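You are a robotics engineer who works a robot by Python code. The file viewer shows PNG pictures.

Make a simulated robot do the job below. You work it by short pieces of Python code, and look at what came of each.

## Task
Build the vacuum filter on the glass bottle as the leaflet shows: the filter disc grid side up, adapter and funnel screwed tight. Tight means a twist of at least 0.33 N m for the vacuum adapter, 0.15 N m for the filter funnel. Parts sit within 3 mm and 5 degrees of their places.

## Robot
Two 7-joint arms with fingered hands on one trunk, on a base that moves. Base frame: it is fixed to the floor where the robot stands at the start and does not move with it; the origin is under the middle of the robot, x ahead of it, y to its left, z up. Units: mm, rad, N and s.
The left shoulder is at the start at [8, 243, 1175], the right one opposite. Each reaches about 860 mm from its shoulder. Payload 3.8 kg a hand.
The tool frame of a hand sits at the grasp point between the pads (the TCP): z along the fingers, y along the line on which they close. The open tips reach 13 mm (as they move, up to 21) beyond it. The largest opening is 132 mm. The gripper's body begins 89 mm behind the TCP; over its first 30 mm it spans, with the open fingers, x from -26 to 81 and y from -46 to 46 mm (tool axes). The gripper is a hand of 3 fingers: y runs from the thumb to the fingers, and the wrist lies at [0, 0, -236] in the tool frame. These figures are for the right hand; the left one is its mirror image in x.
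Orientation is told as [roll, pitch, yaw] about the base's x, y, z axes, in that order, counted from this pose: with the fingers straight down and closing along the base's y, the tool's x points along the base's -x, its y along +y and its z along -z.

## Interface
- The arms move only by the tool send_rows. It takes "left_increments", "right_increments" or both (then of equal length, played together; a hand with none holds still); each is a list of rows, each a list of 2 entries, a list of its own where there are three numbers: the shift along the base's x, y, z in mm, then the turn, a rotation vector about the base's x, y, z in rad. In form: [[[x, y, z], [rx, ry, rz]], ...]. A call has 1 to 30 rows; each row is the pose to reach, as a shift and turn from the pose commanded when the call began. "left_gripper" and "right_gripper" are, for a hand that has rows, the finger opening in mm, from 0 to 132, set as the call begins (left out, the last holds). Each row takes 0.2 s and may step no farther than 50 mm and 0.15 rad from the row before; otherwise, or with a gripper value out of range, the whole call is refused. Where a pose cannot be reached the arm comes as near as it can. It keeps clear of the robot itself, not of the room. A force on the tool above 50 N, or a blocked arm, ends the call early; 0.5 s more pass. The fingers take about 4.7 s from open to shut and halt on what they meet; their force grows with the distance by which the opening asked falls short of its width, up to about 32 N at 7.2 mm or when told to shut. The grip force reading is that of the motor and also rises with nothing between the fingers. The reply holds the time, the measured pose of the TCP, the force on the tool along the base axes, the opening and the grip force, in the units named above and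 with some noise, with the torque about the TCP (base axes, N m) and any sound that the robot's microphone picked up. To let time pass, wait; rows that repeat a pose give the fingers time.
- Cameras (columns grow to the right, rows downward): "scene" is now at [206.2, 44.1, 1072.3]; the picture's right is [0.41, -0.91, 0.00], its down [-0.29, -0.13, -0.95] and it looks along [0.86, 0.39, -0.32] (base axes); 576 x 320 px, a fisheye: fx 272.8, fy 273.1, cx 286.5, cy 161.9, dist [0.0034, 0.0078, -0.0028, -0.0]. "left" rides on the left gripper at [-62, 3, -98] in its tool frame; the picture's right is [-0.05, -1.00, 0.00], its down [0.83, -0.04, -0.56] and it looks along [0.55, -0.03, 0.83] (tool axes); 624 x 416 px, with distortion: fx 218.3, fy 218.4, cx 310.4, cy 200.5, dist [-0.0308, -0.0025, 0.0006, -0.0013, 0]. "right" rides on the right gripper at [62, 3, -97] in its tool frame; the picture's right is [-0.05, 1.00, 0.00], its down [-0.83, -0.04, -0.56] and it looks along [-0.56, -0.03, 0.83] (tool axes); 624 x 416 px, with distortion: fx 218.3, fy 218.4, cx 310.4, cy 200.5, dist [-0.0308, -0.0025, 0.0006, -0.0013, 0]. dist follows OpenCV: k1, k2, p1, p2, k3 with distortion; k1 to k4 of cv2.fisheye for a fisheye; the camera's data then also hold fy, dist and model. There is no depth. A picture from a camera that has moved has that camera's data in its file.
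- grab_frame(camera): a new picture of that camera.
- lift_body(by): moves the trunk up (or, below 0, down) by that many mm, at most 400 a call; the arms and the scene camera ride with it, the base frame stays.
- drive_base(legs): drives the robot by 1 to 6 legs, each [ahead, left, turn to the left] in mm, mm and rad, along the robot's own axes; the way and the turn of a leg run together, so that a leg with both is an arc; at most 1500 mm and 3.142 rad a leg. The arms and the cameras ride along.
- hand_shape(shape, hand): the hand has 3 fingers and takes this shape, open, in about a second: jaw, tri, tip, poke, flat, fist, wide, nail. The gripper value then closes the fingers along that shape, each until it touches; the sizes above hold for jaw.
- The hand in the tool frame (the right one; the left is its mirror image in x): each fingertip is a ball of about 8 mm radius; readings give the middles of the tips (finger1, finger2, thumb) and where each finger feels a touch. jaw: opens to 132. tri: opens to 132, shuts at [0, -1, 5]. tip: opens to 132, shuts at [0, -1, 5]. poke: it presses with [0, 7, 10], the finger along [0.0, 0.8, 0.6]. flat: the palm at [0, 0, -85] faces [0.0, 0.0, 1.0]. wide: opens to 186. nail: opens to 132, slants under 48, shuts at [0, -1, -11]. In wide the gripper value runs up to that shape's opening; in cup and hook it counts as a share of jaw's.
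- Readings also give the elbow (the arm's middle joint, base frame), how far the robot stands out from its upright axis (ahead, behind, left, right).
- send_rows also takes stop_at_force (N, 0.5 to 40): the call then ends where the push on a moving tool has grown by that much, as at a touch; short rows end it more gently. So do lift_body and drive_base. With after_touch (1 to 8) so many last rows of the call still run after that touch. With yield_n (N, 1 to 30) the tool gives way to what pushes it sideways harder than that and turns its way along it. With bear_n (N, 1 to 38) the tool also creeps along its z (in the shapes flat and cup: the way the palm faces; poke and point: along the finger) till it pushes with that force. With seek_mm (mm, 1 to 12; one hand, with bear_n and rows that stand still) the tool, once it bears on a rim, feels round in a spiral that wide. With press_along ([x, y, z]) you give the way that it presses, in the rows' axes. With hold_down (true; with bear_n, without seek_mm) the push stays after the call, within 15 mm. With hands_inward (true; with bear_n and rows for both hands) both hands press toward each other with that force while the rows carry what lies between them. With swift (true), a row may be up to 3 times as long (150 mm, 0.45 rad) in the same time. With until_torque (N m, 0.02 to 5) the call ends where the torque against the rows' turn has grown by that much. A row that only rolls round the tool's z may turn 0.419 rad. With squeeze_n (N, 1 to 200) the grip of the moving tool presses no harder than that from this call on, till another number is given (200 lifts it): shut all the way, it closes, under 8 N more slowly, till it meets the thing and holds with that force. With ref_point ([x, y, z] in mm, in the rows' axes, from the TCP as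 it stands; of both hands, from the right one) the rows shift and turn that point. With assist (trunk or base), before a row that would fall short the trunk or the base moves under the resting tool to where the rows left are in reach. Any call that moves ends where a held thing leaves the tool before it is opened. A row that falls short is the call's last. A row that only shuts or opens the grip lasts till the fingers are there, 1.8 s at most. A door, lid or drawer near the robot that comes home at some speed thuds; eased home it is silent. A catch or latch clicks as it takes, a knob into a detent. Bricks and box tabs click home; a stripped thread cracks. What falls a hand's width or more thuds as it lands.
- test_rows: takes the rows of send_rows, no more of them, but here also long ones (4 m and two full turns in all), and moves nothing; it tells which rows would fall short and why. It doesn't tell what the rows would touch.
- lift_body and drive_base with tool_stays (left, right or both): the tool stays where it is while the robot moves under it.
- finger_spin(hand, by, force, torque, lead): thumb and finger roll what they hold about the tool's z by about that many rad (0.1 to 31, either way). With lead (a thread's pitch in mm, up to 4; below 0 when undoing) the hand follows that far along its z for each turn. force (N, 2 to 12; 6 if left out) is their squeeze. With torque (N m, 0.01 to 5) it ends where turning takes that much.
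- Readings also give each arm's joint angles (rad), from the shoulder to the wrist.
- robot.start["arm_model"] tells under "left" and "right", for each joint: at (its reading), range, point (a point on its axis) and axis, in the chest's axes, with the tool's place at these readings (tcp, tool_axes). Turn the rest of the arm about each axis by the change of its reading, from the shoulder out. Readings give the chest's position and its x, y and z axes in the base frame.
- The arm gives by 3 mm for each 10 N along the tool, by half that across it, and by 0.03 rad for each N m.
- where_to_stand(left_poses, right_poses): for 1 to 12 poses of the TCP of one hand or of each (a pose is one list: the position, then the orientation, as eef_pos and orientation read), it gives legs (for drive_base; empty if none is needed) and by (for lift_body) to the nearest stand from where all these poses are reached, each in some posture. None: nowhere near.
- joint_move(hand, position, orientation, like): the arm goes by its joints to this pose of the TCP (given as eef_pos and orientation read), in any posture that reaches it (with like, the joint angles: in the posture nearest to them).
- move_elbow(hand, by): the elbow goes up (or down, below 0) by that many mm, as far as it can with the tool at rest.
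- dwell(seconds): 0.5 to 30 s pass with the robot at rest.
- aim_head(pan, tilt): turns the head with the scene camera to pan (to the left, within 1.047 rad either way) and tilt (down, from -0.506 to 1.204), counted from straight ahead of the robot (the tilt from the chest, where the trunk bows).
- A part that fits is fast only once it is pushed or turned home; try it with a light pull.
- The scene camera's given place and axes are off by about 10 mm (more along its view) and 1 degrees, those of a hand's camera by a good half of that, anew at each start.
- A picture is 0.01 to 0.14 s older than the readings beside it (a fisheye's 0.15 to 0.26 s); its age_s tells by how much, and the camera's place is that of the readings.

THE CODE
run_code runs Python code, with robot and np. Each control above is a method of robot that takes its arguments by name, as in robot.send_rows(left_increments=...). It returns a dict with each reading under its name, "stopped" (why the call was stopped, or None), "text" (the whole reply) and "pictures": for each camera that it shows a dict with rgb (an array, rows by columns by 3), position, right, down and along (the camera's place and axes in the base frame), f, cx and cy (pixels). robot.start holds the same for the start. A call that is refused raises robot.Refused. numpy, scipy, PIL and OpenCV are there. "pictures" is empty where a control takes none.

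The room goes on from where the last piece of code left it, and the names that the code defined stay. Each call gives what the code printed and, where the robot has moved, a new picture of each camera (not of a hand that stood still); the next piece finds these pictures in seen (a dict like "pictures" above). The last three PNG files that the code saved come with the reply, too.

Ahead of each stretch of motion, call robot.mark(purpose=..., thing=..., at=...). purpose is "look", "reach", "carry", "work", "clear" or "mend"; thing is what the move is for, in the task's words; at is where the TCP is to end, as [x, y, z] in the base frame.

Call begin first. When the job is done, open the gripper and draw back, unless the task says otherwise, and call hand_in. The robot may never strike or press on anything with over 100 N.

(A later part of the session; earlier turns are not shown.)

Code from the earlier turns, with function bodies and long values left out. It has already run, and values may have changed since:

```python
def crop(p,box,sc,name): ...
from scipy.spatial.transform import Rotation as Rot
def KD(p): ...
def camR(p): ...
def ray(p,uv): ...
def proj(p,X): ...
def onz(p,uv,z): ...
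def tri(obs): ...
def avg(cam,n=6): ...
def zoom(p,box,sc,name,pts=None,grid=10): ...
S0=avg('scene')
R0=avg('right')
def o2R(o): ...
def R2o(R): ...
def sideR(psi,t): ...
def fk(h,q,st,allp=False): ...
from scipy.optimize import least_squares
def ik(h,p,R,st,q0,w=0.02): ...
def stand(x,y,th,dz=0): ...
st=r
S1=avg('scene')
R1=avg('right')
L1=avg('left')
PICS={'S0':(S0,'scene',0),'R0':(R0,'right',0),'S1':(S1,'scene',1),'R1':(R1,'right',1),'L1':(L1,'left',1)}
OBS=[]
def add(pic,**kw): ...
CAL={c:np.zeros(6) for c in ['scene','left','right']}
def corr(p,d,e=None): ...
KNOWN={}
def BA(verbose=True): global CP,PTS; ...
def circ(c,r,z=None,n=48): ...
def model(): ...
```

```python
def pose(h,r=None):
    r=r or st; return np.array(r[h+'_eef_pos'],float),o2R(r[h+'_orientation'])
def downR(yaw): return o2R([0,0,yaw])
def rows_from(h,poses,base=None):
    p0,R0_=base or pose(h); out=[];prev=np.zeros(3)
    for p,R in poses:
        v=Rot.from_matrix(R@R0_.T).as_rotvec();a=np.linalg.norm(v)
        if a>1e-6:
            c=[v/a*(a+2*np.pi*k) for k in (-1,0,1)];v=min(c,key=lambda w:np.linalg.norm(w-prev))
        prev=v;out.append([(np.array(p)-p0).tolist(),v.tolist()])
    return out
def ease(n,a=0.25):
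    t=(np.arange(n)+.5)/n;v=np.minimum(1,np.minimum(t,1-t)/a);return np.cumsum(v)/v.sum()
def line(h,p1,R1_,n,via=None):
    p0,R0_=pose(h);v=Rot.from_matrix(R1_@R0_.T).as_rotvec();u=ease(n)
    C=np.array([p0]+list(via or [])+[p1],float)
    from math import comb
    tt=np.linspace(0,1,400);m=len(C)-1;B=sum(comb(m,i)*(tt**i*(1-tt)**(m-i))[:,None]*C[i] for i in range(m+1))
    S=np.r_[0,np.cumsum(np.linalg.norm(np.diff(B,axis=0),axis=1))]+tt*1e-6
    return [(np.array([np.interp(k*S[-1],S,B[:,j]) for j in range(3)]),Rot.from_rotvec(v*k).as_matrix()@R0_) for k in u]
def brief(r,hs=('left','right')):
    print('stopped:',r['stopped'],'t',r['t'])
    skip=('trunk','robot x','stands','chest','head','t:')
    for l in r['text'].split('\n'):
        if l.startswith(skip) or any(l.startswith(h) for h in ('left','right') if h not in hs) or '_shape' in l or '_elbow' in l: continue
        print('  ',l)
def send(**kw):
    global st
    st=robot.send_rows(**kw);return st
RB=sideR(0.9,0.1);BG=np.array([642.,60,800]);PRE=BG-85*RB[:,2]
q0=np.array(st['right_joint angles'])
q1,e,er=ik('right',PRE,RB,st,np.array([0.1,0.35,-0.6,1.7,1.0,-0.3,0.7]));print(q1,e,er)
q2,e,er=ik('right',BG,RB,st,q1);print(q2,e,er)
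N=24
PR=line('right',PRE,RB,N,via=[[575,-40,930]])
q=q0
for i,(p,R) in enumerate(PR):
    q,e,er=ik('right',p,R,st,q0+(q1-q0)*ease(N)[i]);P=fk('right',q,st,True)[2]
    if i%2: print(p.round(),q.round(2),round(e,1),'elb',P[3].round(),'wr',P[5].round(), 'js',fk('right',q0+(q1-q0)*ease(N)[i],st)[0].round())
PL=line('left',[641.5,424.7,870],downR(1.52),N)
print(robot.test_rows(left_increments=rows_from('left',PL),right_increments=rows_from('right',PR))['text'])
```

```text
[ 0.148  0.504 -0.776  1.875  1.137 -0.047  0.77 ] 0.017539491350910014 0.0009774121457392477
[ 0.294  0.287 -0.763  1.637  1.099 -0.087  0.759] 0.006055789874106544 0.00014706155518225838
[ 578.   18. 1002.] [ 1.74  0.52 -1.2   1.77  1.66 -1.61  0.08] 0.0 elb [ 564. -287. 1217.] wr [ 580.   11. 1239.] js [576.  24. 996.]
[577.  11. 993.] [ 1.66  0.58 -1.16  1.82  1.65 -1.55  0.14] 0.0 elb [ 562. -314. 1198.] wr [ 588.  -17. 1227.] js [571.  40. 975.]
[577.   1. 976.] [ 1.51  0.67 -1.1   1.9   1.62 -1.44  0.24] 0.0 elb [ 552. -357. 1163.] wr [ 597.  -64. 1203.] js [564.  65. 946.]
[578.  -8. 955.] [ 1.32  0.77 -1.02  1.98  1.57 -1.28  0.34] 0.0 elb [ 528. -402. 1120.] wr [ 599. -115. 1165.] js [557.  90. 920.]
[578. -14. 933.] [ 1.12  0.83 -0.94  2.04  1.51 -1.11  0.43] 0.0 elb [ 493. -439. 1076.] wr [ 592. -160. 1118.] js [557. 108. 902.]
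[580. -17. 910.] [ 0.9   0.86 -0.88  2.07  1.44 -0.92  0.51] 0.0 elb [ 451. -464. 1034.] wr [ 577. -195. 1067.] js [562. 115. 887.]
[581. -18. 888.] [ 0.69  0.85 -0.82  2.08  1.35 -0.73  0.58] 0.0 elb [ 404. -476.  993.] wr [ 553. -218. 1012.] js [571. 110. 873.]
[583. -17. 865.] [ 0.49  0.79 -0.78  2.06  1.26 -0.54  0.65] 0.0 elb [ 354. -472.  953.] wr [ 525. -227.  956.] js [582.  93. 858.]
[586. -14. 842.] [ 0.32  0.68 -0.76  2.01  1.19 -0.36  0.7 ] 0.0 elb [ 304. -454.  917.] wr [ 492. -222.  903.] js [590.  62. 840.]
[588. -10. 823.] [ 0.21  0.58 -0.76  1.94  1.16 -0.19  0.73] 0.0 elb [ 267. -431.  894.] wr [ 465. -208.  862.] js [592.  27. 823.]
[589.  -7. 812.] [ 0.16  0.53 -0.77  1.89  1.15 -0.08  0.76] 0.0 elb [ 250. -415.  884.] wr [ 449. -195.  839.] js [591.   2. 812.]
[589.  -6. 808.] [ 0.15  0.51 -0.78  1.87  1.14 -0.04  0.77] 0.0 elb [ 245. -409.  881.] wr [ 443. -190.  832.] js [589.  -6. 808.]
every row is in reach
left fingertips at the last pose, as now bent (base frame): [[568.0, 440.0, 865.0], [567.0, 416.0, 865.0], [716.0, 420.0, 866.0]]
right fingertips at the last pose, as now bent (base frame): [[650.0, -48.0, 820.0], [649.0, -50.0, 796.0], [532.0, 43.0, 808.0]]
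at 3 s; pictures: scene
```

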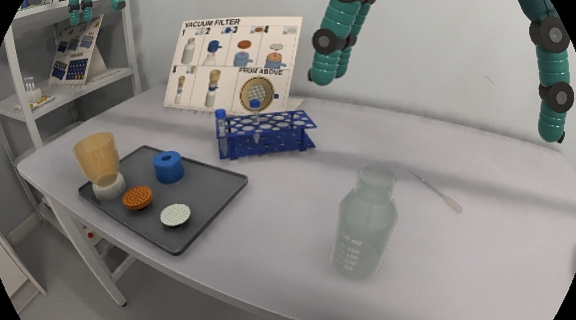

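```python
def handpts(h,half=75):
    sx=1 if h=='right' else -1
    P=[]
    for x,sy in [(12,1),(-12,1),(0,-1)]:
        for y,z in [(half,5),(half,-20),(half-8,-45),(45,-80)]: P.append([x,sy*y,z])
    P+=[[sx*81,20,-89],[sx*81,-20,-89]]
    return np.array(P,float)
def dbot(X):
    r=np.hypot(X[:,0]-642,X[:,1]-60);R=np.interp(X[:,2],[836,866],[34,21]);return np.hypot(np.maximum(r-R,0),np.maximum(X[:,2]-887,0))
PR=line('right',PRE,RB,N,via=[[555,-50,910]])
print([round(dbot(handpts('right')@R.T+p).min()) for p,R in PR])
print(robot.test_rows(left_increments=rows_from('left',PL),right_increments=rows_from('right',PR))['text'])
```

```text
[120, 119, 116, 113, 108, 102, 94, 87, 79, 71, 63, 58, 56, 56, 56, 60, 67, 73, 72, 72, 72, 74, 74, 74]
every row is in reach
left fingertips at the last pose, as now bent (base frame): [[568.0, 440.0, 865.0], [567.0, 416.0, 865.0], [716.0, 420.0, 866.0]]
right fingertips at the last pose, as now bent (base frame): [[650.0, -48.0, 820.0], [649.0, -50.0, 796.0], [532.0, 43.0, 808.0]]
at 3 s; pictures: scene
```

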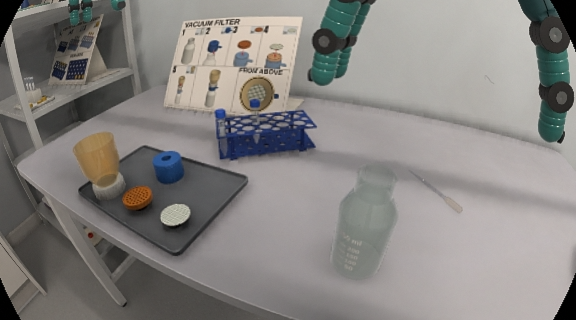

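```python
robot.mark(purpose='reach',thing='vacuum adapter (left hand) and glass bottle (right hand)',at=[641.5,424.7,870])
r=send(left_increments=rows_from('left',PL),right_increments=rows_from('right',PR),left_gripper=78,right_gripper=98)
brief(r)
S2=avg('scene');R2=avg('right');L2=avg('left');st2=st
def C(p,c): return corr(p,CAL[c])
def tips(h,r=None):
    r=r or st;p,R=pose(h,r);return np.array(r[h+'_fingertips'])@R.T+p
M=np.vstack([model(),tips('left'),tips('right')])
zoom(C(S2,'scene'),(0,0,576,320),2.5,'a.png',M,grid=20)
zoom(C(R2,'right'),(0,0,624,416),2.2,'b.png',M,grid=20)
zoom(C(L2,'left'),(0,0,624,416),2.2,'c.png',M,grid=20)
```

```text
stopped: None t 8.7
   left_eef_pos: [640.4, 422.1, 870.5]
   left_orientation: [0.0, -0.001, 1.522]
   left_wrist_force: [-0.2, 0.1, 0.4]
   left_torque: [0.03, 0.0, -0.03]
   left_finger_gap: 76.8
   left_grip_force: 0.0
   left_fingertips: [[-12.1, 47.3, 4.6], [11.4, 47.2, 4.9], [-0.4, -47.6, 3.6]]
   left_joint angles: [-1.019, 2.569, 0.429, 1.496, -0.724, 0.749, -0.007]
   right_eef_pos: [588.6, -6.9, 809.0]
   right_orientation: [0.037, 1.469, -2.205]
   right_wrist_force: [-0.4, 0.0, 0.6]
   right_torque: [-0.01, -0.02, -0.02]
   right_finger_gap: 94.8
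   right_grip_force: 0.0
   right_fingertips: [[12.2, 56.9, 4.7], [-11.9, 57.7, 3.9], [0.0, -57.2, 3.5]]
   right_joint angles: [0.152, 0.508, -0.778, 1.88, 1.028, -0.047, 0.876]
   left joints allow a turn about the tool's z of: [3.142, -2.967]
   right joints allow a turn about the tool's z of: [2.793, -6.283]
at 9 s; pictures: scene, right, left, a.png, b.png, c.png
```

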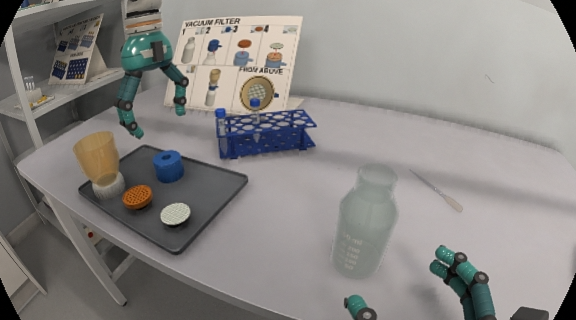

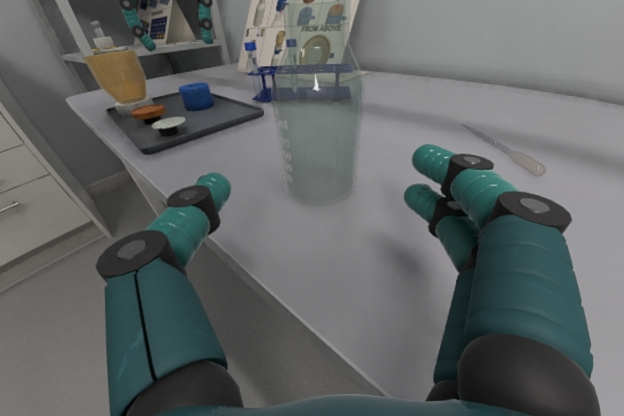

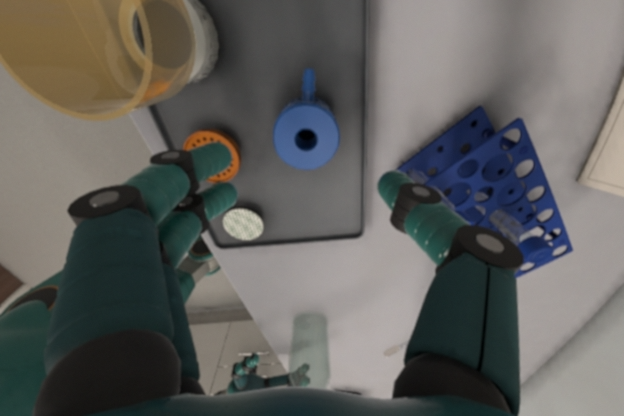

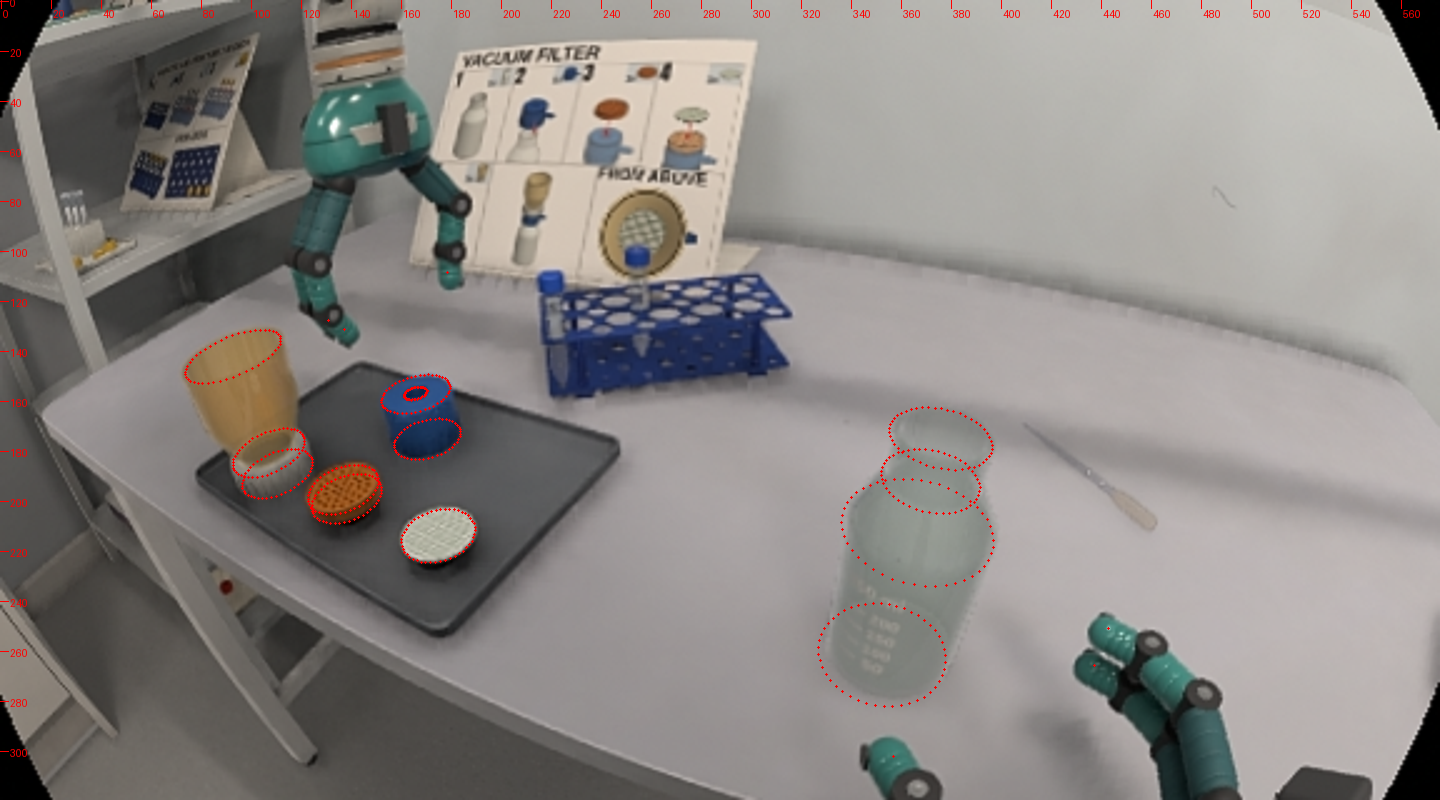

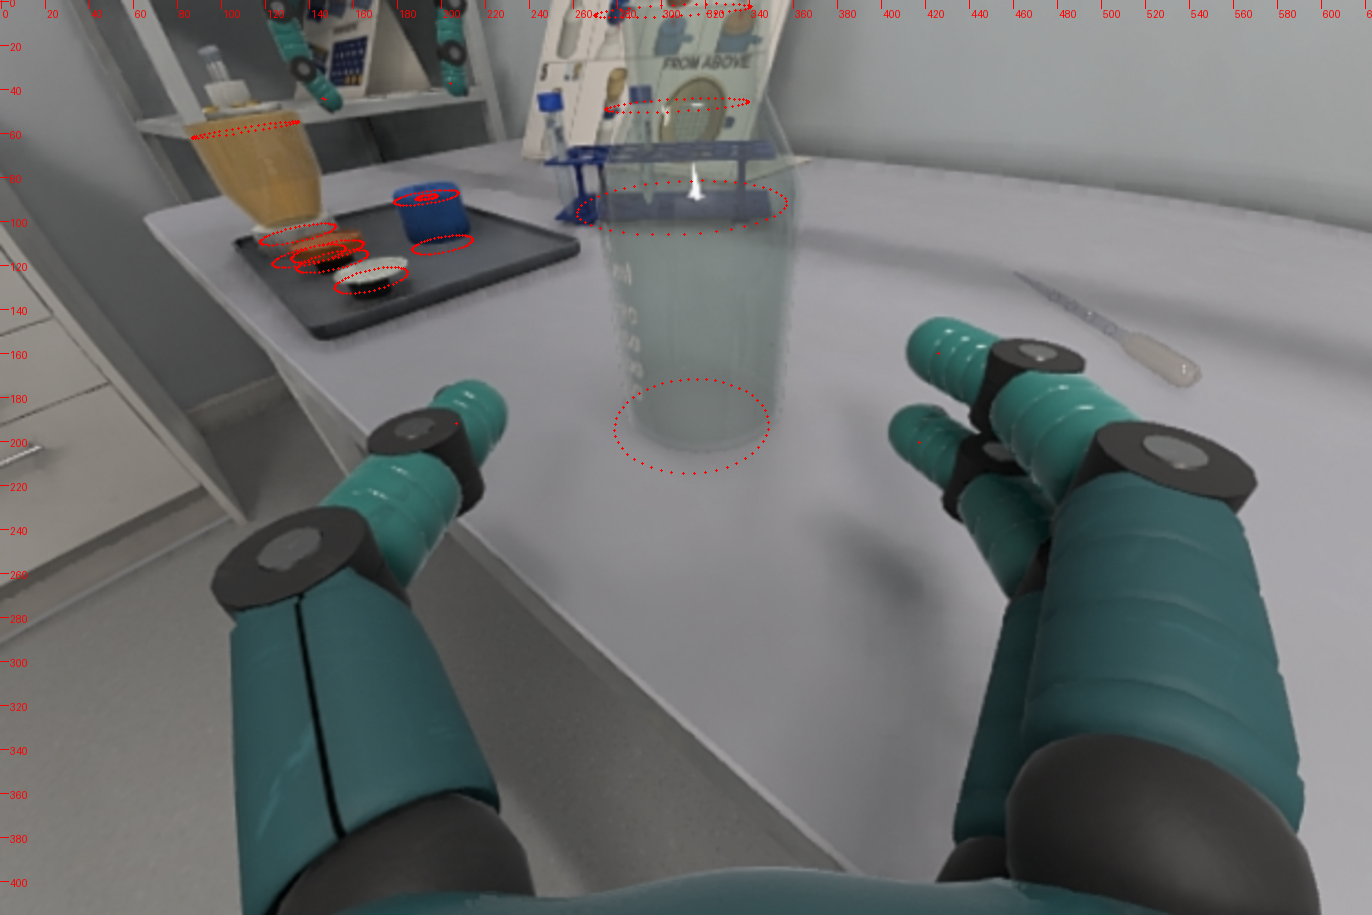

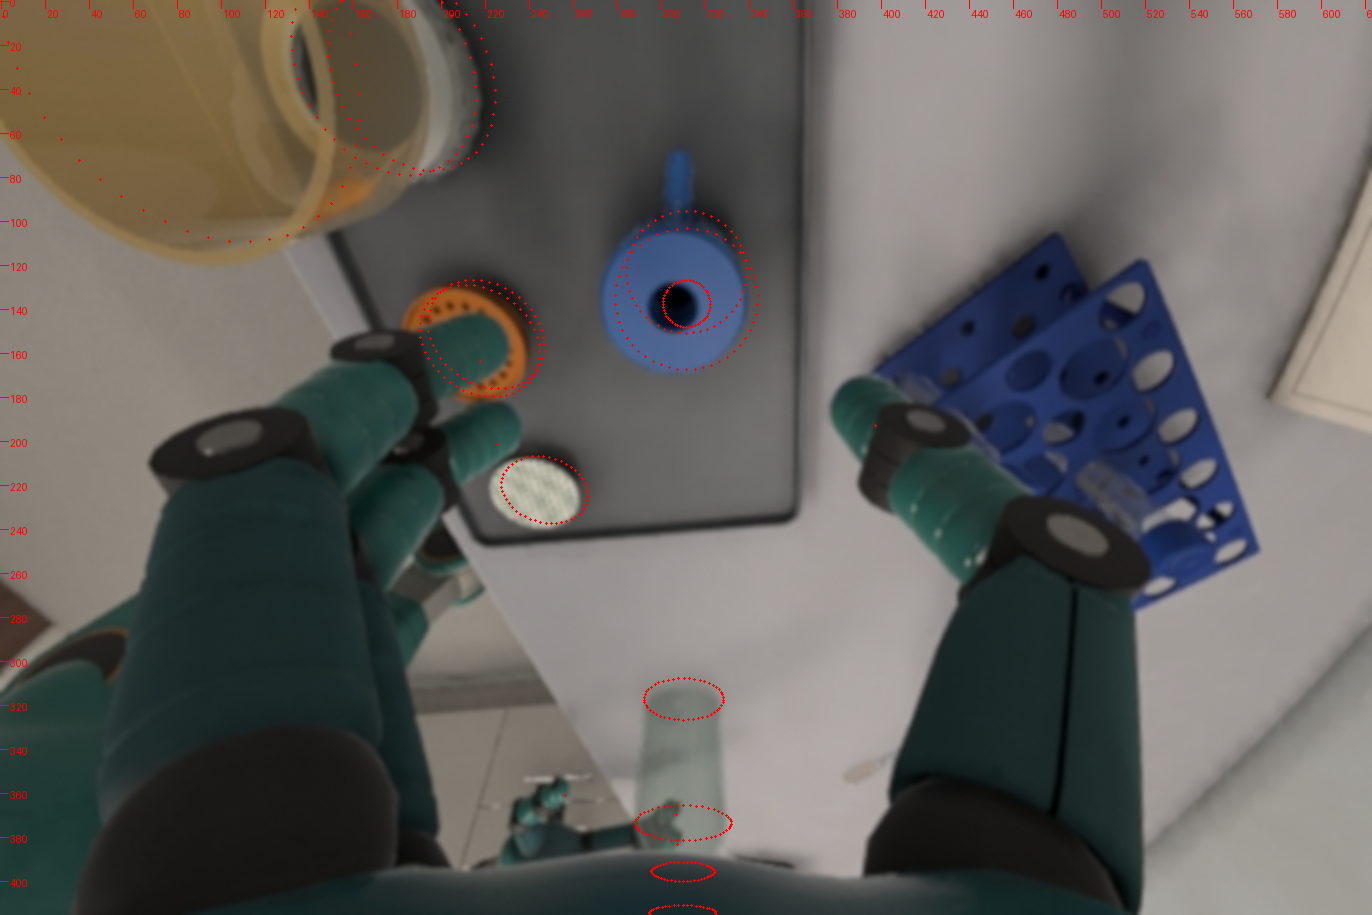

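```python
print(st['left_elbow'],st['chest position'])
print(robot.test_rows(left_increments=rows_from('left',[([637,423,782],downR(1.52)),([637,423,850],downR(1.52)),([640,250,950],downR(2.2)),([642,60,950],downR(3.0))]))['text'])
qa=np.array(st['left_joint angles'])
for seed in ([0.75,1.3,-1.0,1.5,-1.7,1.15,0.3],[0.2,1.3,-0.2,1.5,-1.7,1.15,0.3]):
    qb,e,er=ik('left',np.array([637,423,870.]),downR(1.52),st,np.array(seed))
    print(qb,e)
    for u in np.linspace(0,1,11):
        p,R,P=fk('left',qa+(qb-qa)*u,st,True);print('  ',p.round(),R[:,2].round(2),P[3].round())
zoom(R2,(70,20,280,170),6,'a.png')
zoom(R2,(250,0,560,230),4,'b.png')
zoom(L2,(160,50,420,260),5,'c.png')
```

```text
[421.9, 409.7, 1312.4] [199.2, -30.4, 1176.5]
left hand would fall short: row 1, 2, 4 (row 1: joint 1, 2 at its end (1 is at the shoulder); short by 56.0 mm and 0.0 rad; another posture of the arm reaches the last pose; with assist the robot looks for a place from which the rows are in reach)
left fingertips at the last pose, as now bent (base frame): [[624.0, 17.0, 945.0], [648.0, 13.0, 945.0], [650.0, 109.0, 946.0]]
[ 0.891  1.484 -0.905  1.672 -1.593  1.352  0.353] 0.0056391863048646535
   [642. 423. 869.] [-0.  0. -1.] [ 424.  412. 1309.]
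   [635. 482. 919.] [ 0.04  0.07 -1.  ] [ 387.  431. 1333.]
   [616. 529. 953.] [ 0.07  0.12 -0.99] [ 350.  451. 1343.]
   [592. 563. 969.] [ 0.08  0.13 -0.99] [ 315.  471. 1340.]
   [570. 581. 967.] [ 0.08  0.11 -0.99] [ 287.  489. 1325.]
   [557. 584. 952.] [ 0.07  0.08 -0.99] [ 269.  506. 1301.]
   [554. 573. 929.] [ 0.06  0.04 -1.  ] [ 264.  518. 1270.]
   [562. 548. 904.] [ 0.04 -0.01 -1.  ] [ 271.  526. 1239.]
   [581. 513. 884.] [ 0.02 -0.03 -1.  ] [ 290.  528. 1209.]
   [607. 470. 872.] [ 0.   -0.03 -1.  ] [ 321.  523. 1186.]
   [637. 423. 870.] [ 0. -0. -1.] [ 358.  510. 1172.]
[ 0.606  1.287 -0.407  1.657 -1.804  1.614  0.318] 0.009901523825664307
   [642. 423. 869.] [-0.  0. -1.] [ 424.  412. 1309.]
   [632. 477. 915.] [ 0.03  0.06 -1.  ] [ 386.  436. 1328.]
   [612. 520. 947.] [ 0.05  0.09 -1.  ] [ 347.  459. 1333.]
   [589. 551. 961.] [ 0.05  0.1  -0.99] [ 311.  481. 1325.]
   [568. 569. 960.] [ 0.05  0.09 -1.  ] [ 283.  500. 1305.]
   [554. 574. 947.] [ 0.04  0.06 -1.  ] [ 264.  516. 1275.]
   [550. 566. 927.] [ 0.03  0.03 -1.  ] [ 256.  527. 1238.]
   [558. 546. 904.] [ 0.01 -0.   -1.  ] [ 262.  533. 1198.]
   [576. 514. 884.] [-0.   -0.02 -1.  ] [ 281.  531. 1160.]
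   [604. 472. 872.] [-0.01 -0.02 -1.  ] [ 310.  521. 1126.]
   [637. 423. 870.] [ 0. -0. -1.] [ 349.  504. 1100.]
at 9 s; pictures: scene, a.png, b.png, c.png
```

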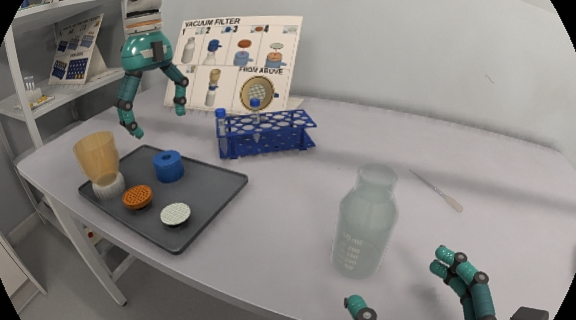

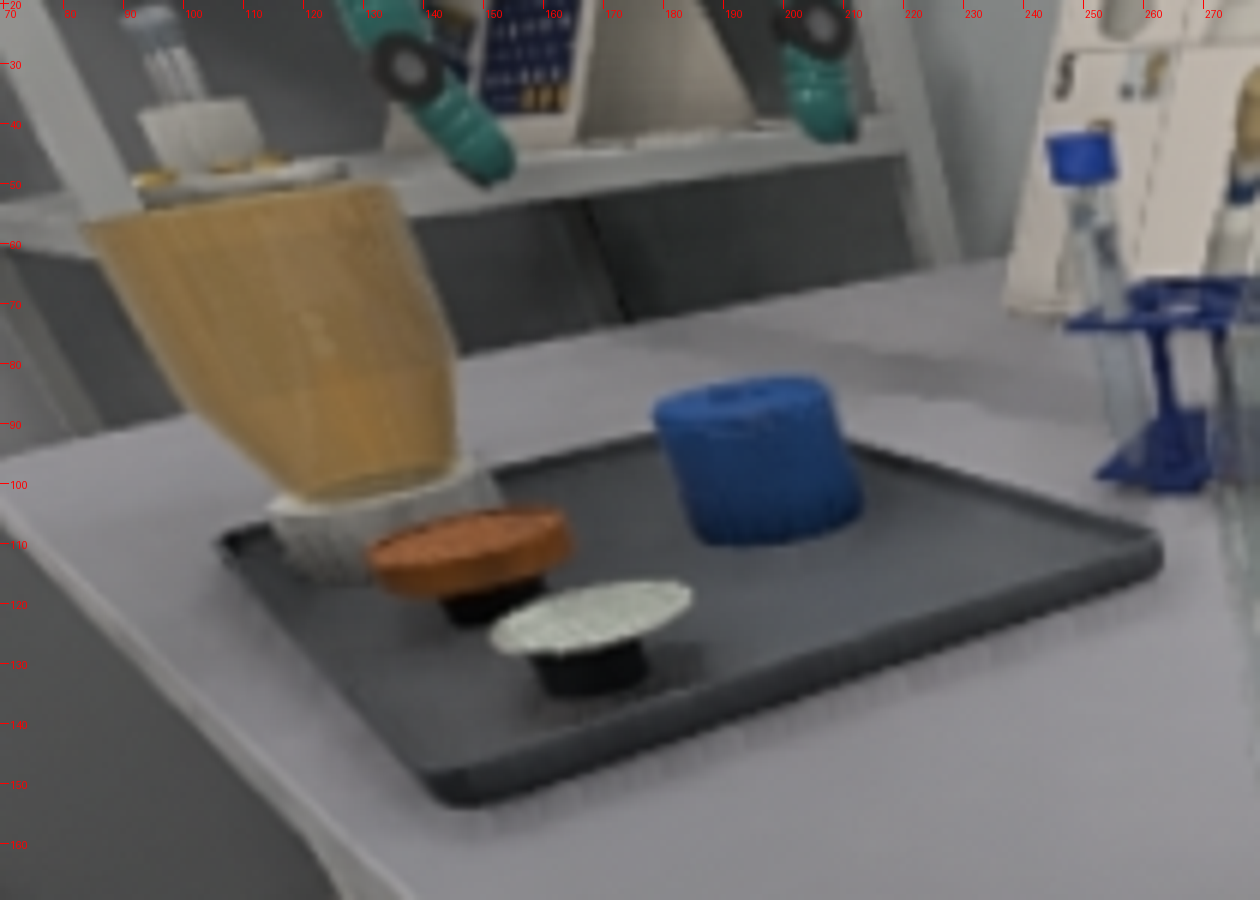

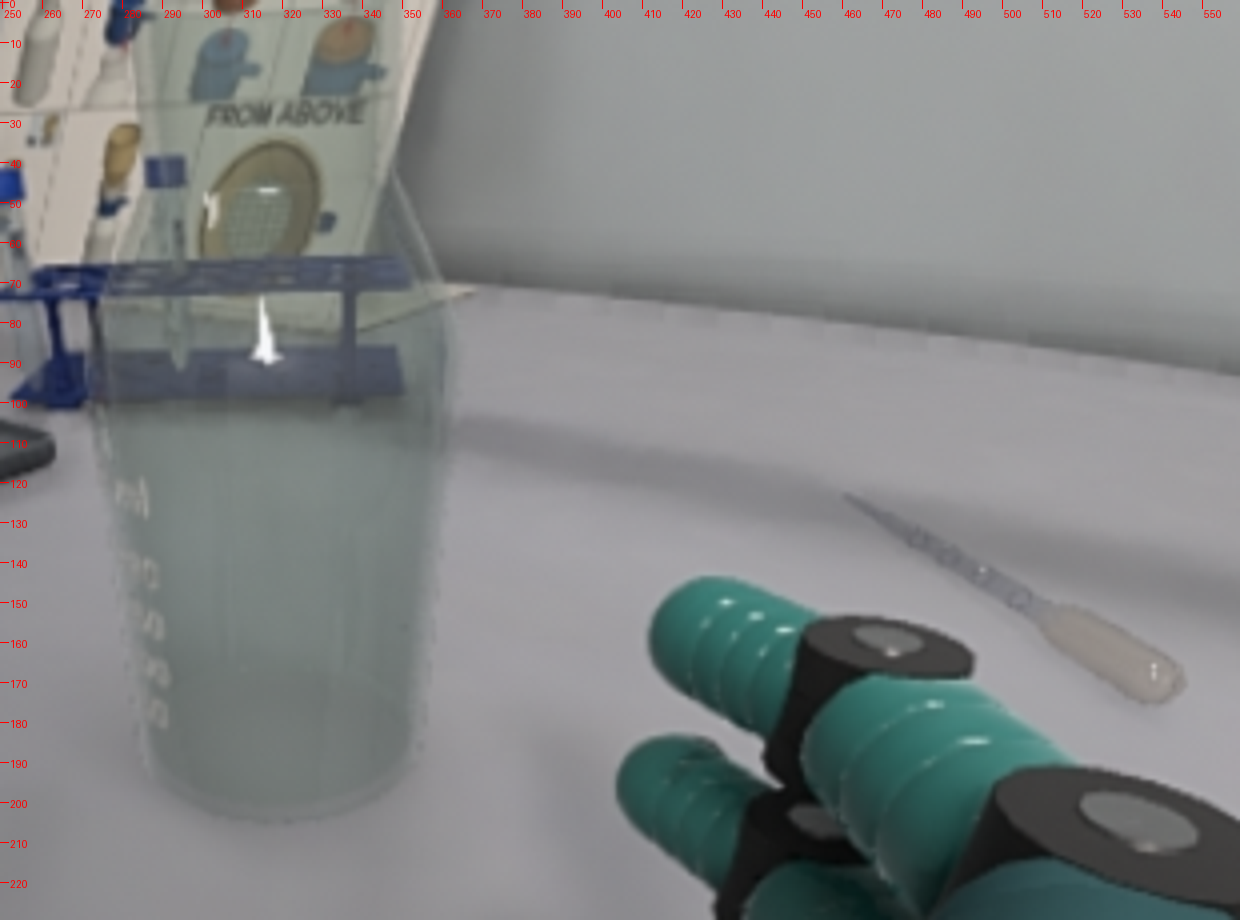

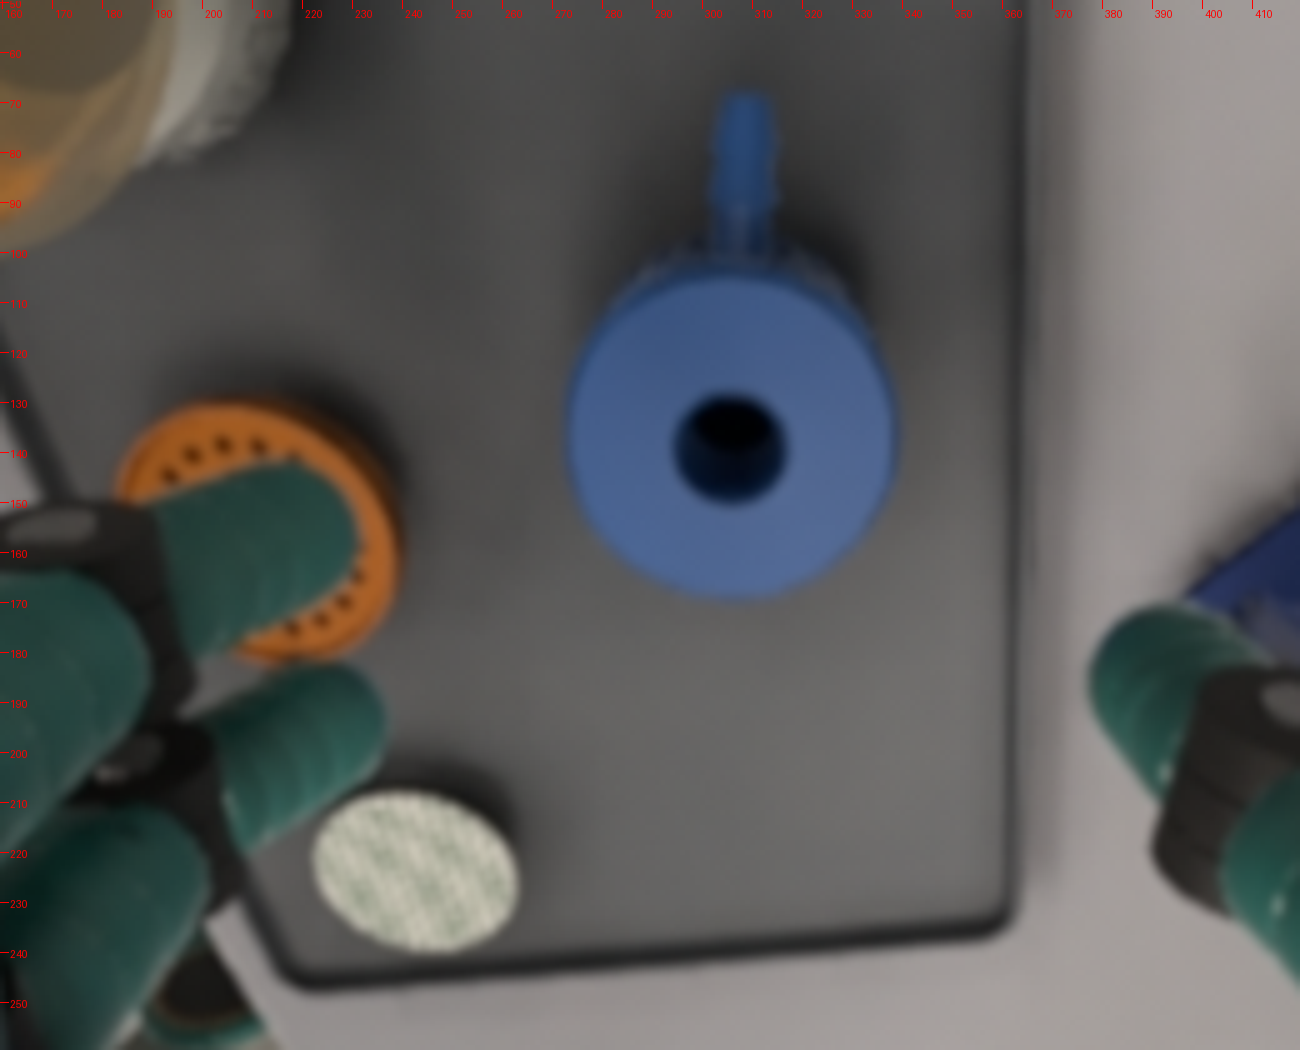

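```python
def avgst(n=8):
    # readings only, via pictures' file data is not available; use last state
    return st
def ballring(p,c,r=8,n=24):
    d=c-p['position'];d/=np.linalg.norm(d);a=np.cross(d,[0.3,0.2,1]);a/=np.linalg.norm(a);b=np.cross(d,a);t=np.linspace(0,2*np.pi,n,endpoint=False)
    return np.vstack([c,c+r*(np.outer(np.cos(t),a)+np.outer(np.sin(t),b))])
def tipr(p,r=None): return np.vstack([ballring(p,c) for h in ('left','right') for c in tips(h,r)])
p=C(S2,'scene')
zoom(p,(330,230,480,320),8,'a.png',tipr(p))
zoom(p,(100,80,230,190),8,'b.png',tipr(p))
p=C(R2,'right')
zoom(p,(170,130,460,230),5,'c.png',tipr(p))
```

```text
at 9 s; pictures: a.png, b.png, c.png
```

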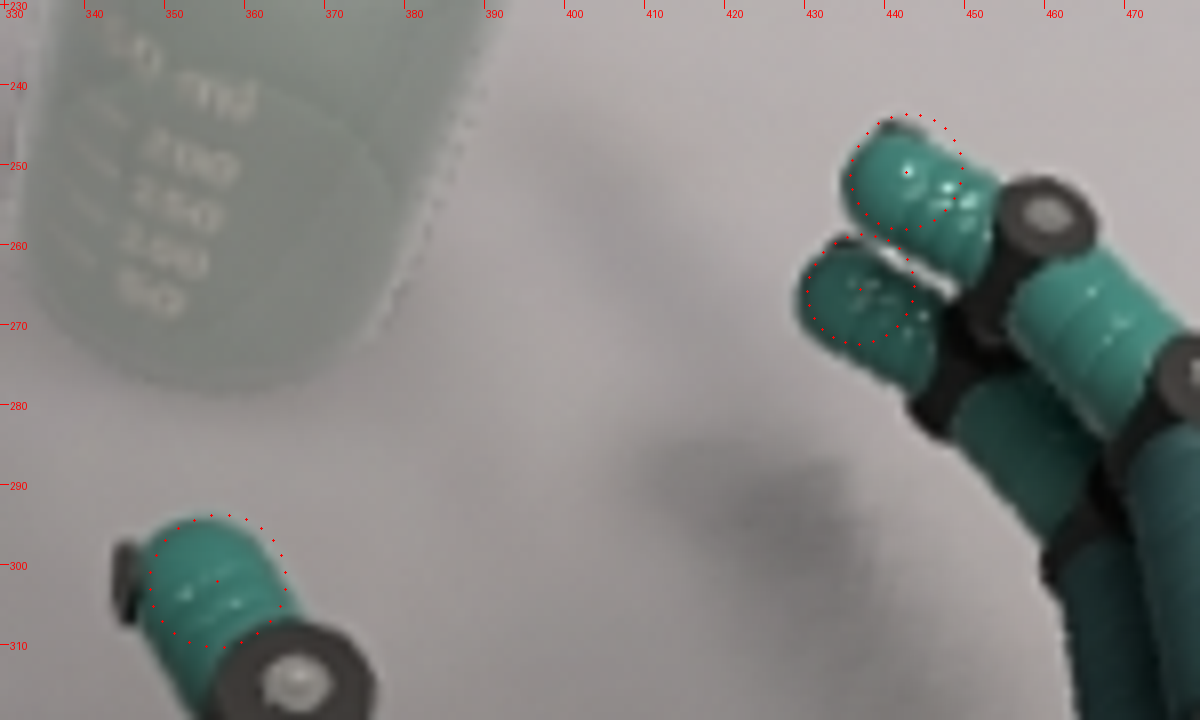

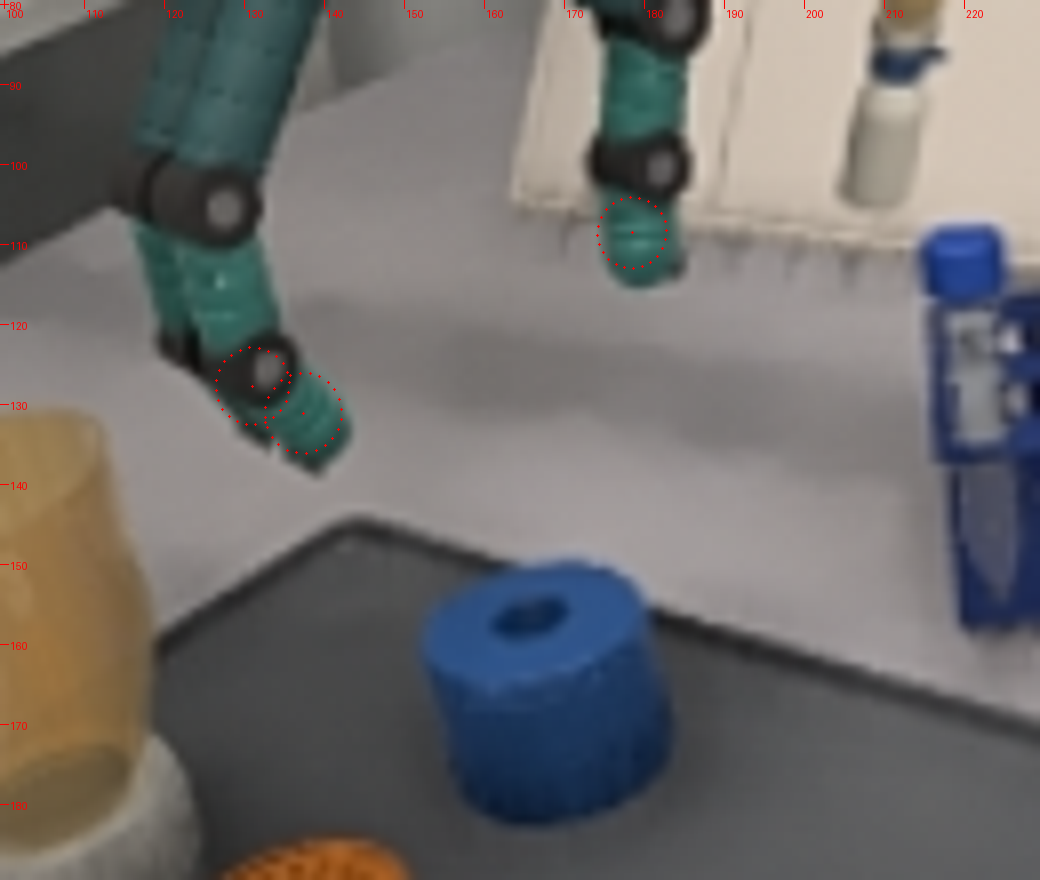

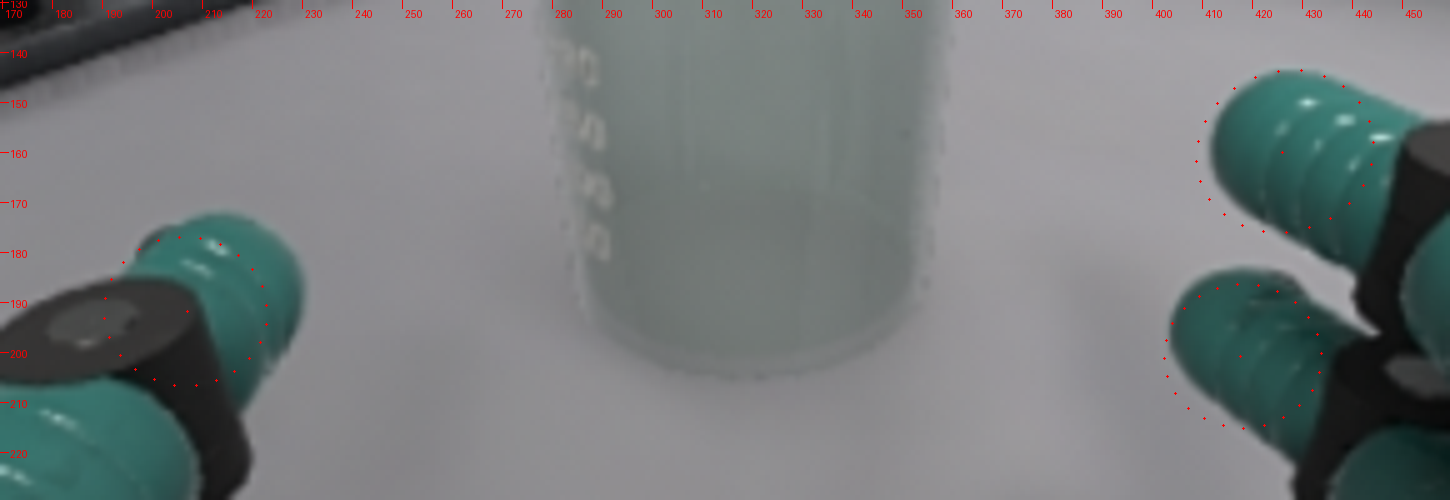

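```python
PICS.update({'S2':(S2,'scene',1),'R2':(R2,'right',1),'L2':(L2,'left',1)})
for h in ('left','right'):
    for i,c in enumerate(tips(h,st2)): KNOWN[f'{h[0]}2t{i}']=(c,0.9)
add('S2',r2t0=(441.7,252.3,.6),r2t1=(436,266.7,.6),r2t2=(355.2,302.2,.6),l2t1=(138.3,132.3,.6),l2t2=(179.6,110.8,.6),ad=(165.7,156.6),disc=(175,213.1))
add('R2',r2t0=(428,159,1),r2t1=(418,196.7,1),r2t2=(213.3,187,1),ad=(192.6,85.1),sup=(146.5,108.7,.6),disc=(168,122.1),fun=(108.5,54,.7),pb=(544,171.5,1.5),pt=(460,122.5,.8),tfr=(262,109.5,1),tnr=(144,148.5,1.5),tnl=(106,109,1),l2t2=(206.3,37.5,.8),l2t1=(149.3,44,.8))
add('L2',l2t0=(215,157.3,1.2),l2t1=(223,195.5,1.2),l2t2=(393.3,185.5,1.2),ad=(305.6,139.5),disc=(243,224.6),sup=(211.5,157.5,1),tfr=(360.5,235,1.5),tnr=(219,246,1.5),pb=(383,353,1))
BA()
```

```text
cost 20.843681276850965 base [ 0.645  0.146 -0.   ]
scene [-0.274 -1.213  6.569  0.01   0.015 -0.002] [1.483 1.62  1.016 0.004 0.003 0.002]
left [ 0.853  6.035  0.293 -0.006  0.007 -0.   ] [1.078 1.019 1.172 0.003 0.003 0.003]
right [-3.899  4.116  0.337 -0.001  0.008 -0.002] [0.839 0.883 0.96  0.002 0.002 0.002]
ad [638.8 421.8 793.7] [0.6 0.6 0.8] [('S0', [0.1, 0.2]), ('S1', [-0.0, -0.2]), ('R1', [-0.0, -0.0]), ('L1', [-0.2, 0.0]), ('S2', [0.1, -0.0]), ('R2', [-0.2, 0.1]), ('L2', [0.1, 0.1])]
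bot [640.6  59.  890.5] [1.5 0.7 1.6] [('S0', [0.2, -0.2]), ('R0', [-0.5, -0.4]), ('S1', [-0.9, -0.3]), ('R1', [0.0, 0.1])]
disc [562.8 310.8 770.4] [0.5 0.6 0.7] [('S0', [0.0, -0.1]), ('S1', [-0.2, -0.1]), ('R1', [-0.4, 0.2]), ('L1', [0.1, -0.1]), ('S2', [-0.1, -0.0]), ('R2', [-0.2, -0.0]), ('L2', [-0.1, -0.1])]
fun [535.3 494.5 856.4] [0.9 1.2 1.2] [('S0', [-0.2, 0.2]), ('R0', [-0.4, 0.1]), ('S1', [0.1, 0.0]), ('L1', [-0.1, 0.9]), ('R2', [1.0, -0.4])]
l2t0 [593.7 436.3 866. ] [0.7 0.7 0.8] [('L2', [0.1, -0.2])]
l2t1 [592.7 413.1 865.8] [0.6 0.7 0.7] [('S2', [0.2, 0.4]), ('R2', [-0.2, -0.4]), ('L2', [0.0, -0.2])]
l2t2 [688.3 420.3 866.4] [0.7 0.7 0.7] [('S2', [-0.1, -0.1]), ('R2', [-0.2, -0.3]), ('L2', [-0.2, 0.2])]
pb [814.7 -83.3 758.5] [2.5 1.1 1.8] [('S0', [-0.1, 0.0]), ('R0', [-0.2, 0.1]), ('S1', [0.3, -0.2]), ('R1', [-0.2, -0.3]), ('R2', [-1.4, 0.5]), ('L2', [0.6, 0.4])]
pt [899.2  31.5 755. ] [3.8 1.1 2.1] [('R0', [0.8, -0.0]), ('S1', [0.3, 0.4]), ('R1', [0.3, 0.1]), ('R2', [0.1, -0.2])]
r2t0 [636.9 -38.1 820.5] [0.8 0.6 0.7] [('S2', [-0.0, 0.2]), ('R2', [-0.2, -0.5])]
r2t1 [635.4 -40.5 797.3] [0.7 0.6 0.7] [('S2', [-0.2, -0.1]), ('R2', [0.4, 0.3])]
r2t2 [546.2  31.7 808.7] [0.6 0.6 0.7] [('S2', [0.1, 0.1]), ('R2', [0.0, 0.2])]
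sup [548.5 397.5 775.3] [0.6 0.8 0.9] [('S0', [-0.3, -0.1]), ('S1', [0.1, -0.1]), ('R1', [0.2, -0.3]), ('L1', [0.2, -0.2]), ('R2', [0.6, 0.4]), ('L2', [0.3, 0.5])]
tfl [673.2 571.7 761.3] [1.3 2.  2.1] [('S0', [-0.1, -0.3]), ('S1', [-0.7, -0.0]), ('R1', [-0.2, -0.3]), ('L1', [0.2, -0.3])]
tfr [708.4 285.5 760. ] [1.4 1.4 1.3] [('S0', [0.3, -0.0]), ('R0', [0.6, 0.4]), ('S1', [0.3, 0.2]), ('R2', [0.0, 0.1]), ('L2', [-0.5, -0.2])]
tnl [483.9 549.2 760.9] [1.4 3.6 2.1] [('S0', [-0.0, -0.2]), ('R0', [0.0, 0.1]), ('S1', [-0.0, 0.3]), ('R2', [0.0, 0.0])]
tnr [517.9 261.7 757.4] [0.9 1.1 1.3] [('S0', [0.8, 0.1]), ('R0', [1.1, 0.9]), ('S1', [1.6, 0.6]), ('R1', [1.3, 0.2]), ('L1', [-0.0, 0.7]), ('R2', [-0.2, 2.0]), ('L2', [-0.4, -0.3])]
at 9 s; pictures: none, as the robot has not moved
```

```python
def tang(p,uv,c):
    d=ray(p,uv)[:2];d/=np.linalg.norm(d);w=np.array(c[:2])-p['position'][:2];return abs(d[0]*w[1]-d[1]*w[0])
E=[('R2',(272,80)),('R2',(278,140)),('R2',(283.5,180)),('R2',(362.5,80)),('R2',(358,140)),('R2',(354.5,180)),('S1',(338,212)),('S1',(397,218)),('S1',(332,245)),('S1',(386,248)),('R1',(316.5,145)),('R1',(360,141))]
rr=least_squares(lambda x:[tang(CP[k],uv,x)-x[2] for k,uv in E],[641,59,34]);print(rr.x,rr.fun)
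B=np.r_[rr.x[:2],891]
def bm(B): return np.vstack([circ(B,20.5),circ(B,20.5,B[2]-21),circ(B,rr.x[2],752),circ(B,rr.x[2],842)])
zoom(CP['R2'],(250,0,400,230),4,'a.png',bm(B))
zoom(CP['S2'],(315,150,420,290),7,'b.png',bm(B))
zoom(CP['R1'],(300,110,400,210),8,'c.png',bm(B))
```

```text
[644.708  58.798  33.93 ] [-1.351  0.365  0.519 -0.796  0.2    0.757 -0.359  0.103 -0.503  0.48
 -0.7    1.284]
at 9 s; pictures: a.png, b.png, c.png
```

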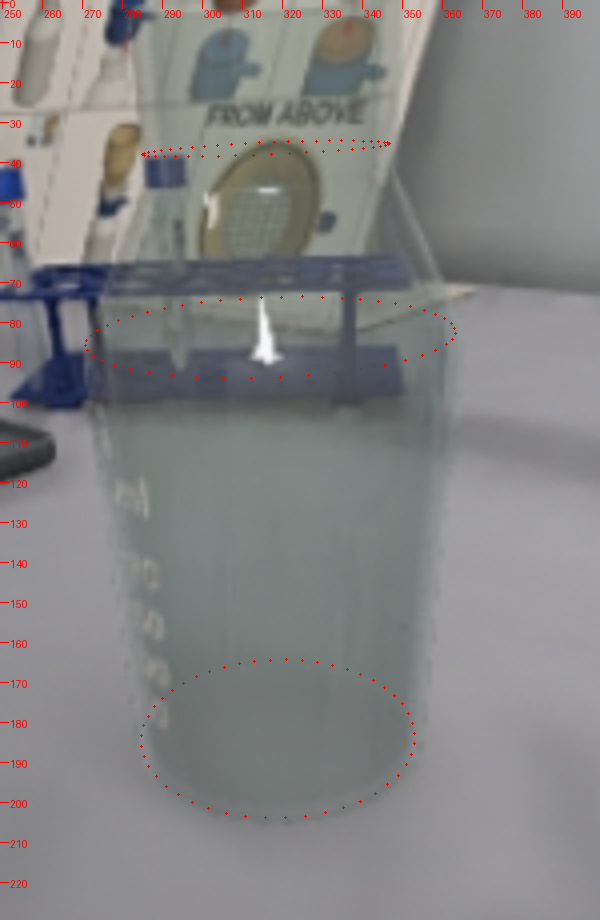

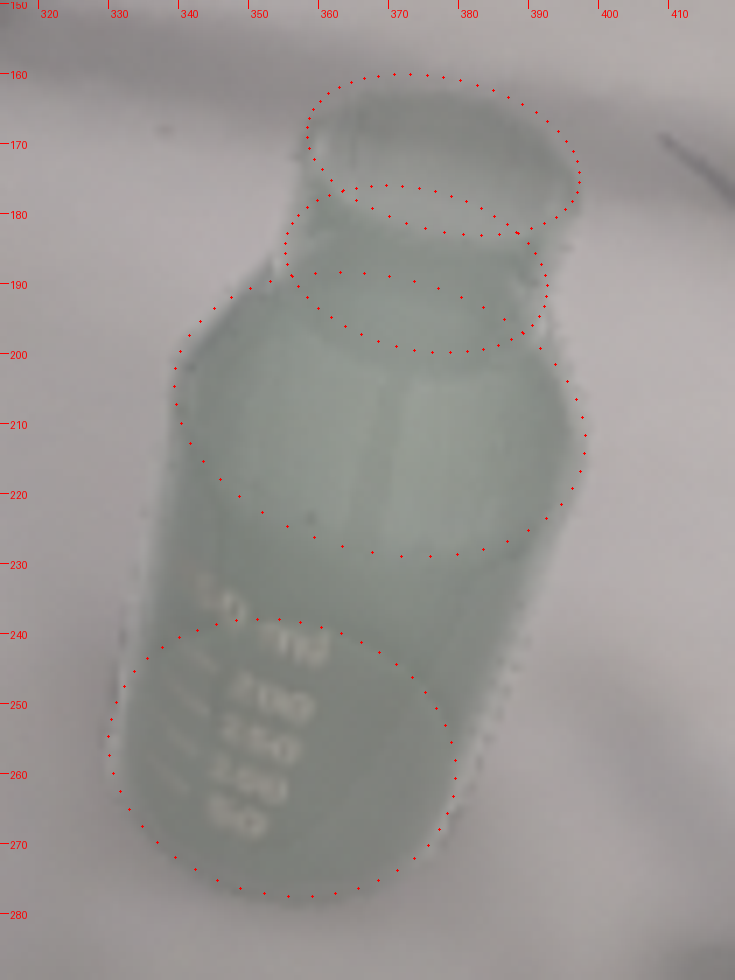

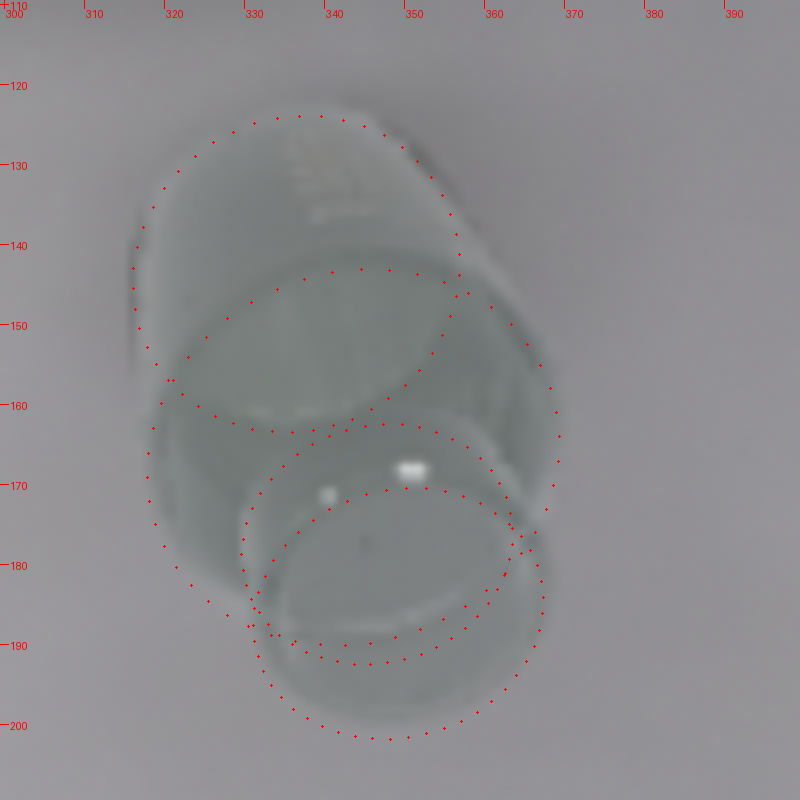

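```python
B=np.array([642.5,58.8,890.])
print(onz(CP['S2'],[(164,105),(285,115)],752))
def dfun(X):
    f=PTS['fun'];return np.hypot(np.maximum(np.hypot(X[:,0]-f[0],X[:,1]-f[1])-40,0),np.maximum(X[:,2]-f[2],0))
for tgt in ([639,422,915.],[635,445,920.]):
    qb,e,er=ik('left',np.array(tgt),downR(1.52),st,np.array([0.4,1.3,-0.5,1.5,-1.7,1.15,0.3]));print(qb)
    for u in np.linspace(0,1,11):
        p,R,P=fk('left',qa+(qb-qa)*u,st,True);print('  ',p.round(),round(dfun(handpts('left',48)@R.T+p).min()))
```

```text
[[879.823 773.045 752.   ]
 [996.337 381.371 752.   ]]
[ 0.731  1.407 -0.516  1.68  -1.669  1.604  0.346]
   [642. 423. 869.] 43
   [634. 473. 918.] 57
   [617. 513. 953.] 88
   [595. 542. 972.] 106
   [576. 558. 975.] 110
   [563. 562. 967.] 103
   [560. 554. 952.] 89
   [567. 534. 934.] 72
   [584. 504. 920.] 58
   [609. 466. 913.] 51
   [639. 422. 915.] 67
[ 0.702  1.444 -0.494  1.643 -1.645  1.592  0.281]
   [642. 423. 869.] 43
   [636. 473. 918.] 58
   [620. 513. 954.] 89
   [600. 543. 975.] 109
   [581. 561. 980.] 115
   [567. 568. 974.] 110
   [563. 562. 960.] 97
   [568. 546. 944.] 81
   [583. 520. 929.] 67
   [606. 486. 920.] 58
   [635. 445. 920.] 63
at 9 s; pictures: none, as the robot has not moved
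```

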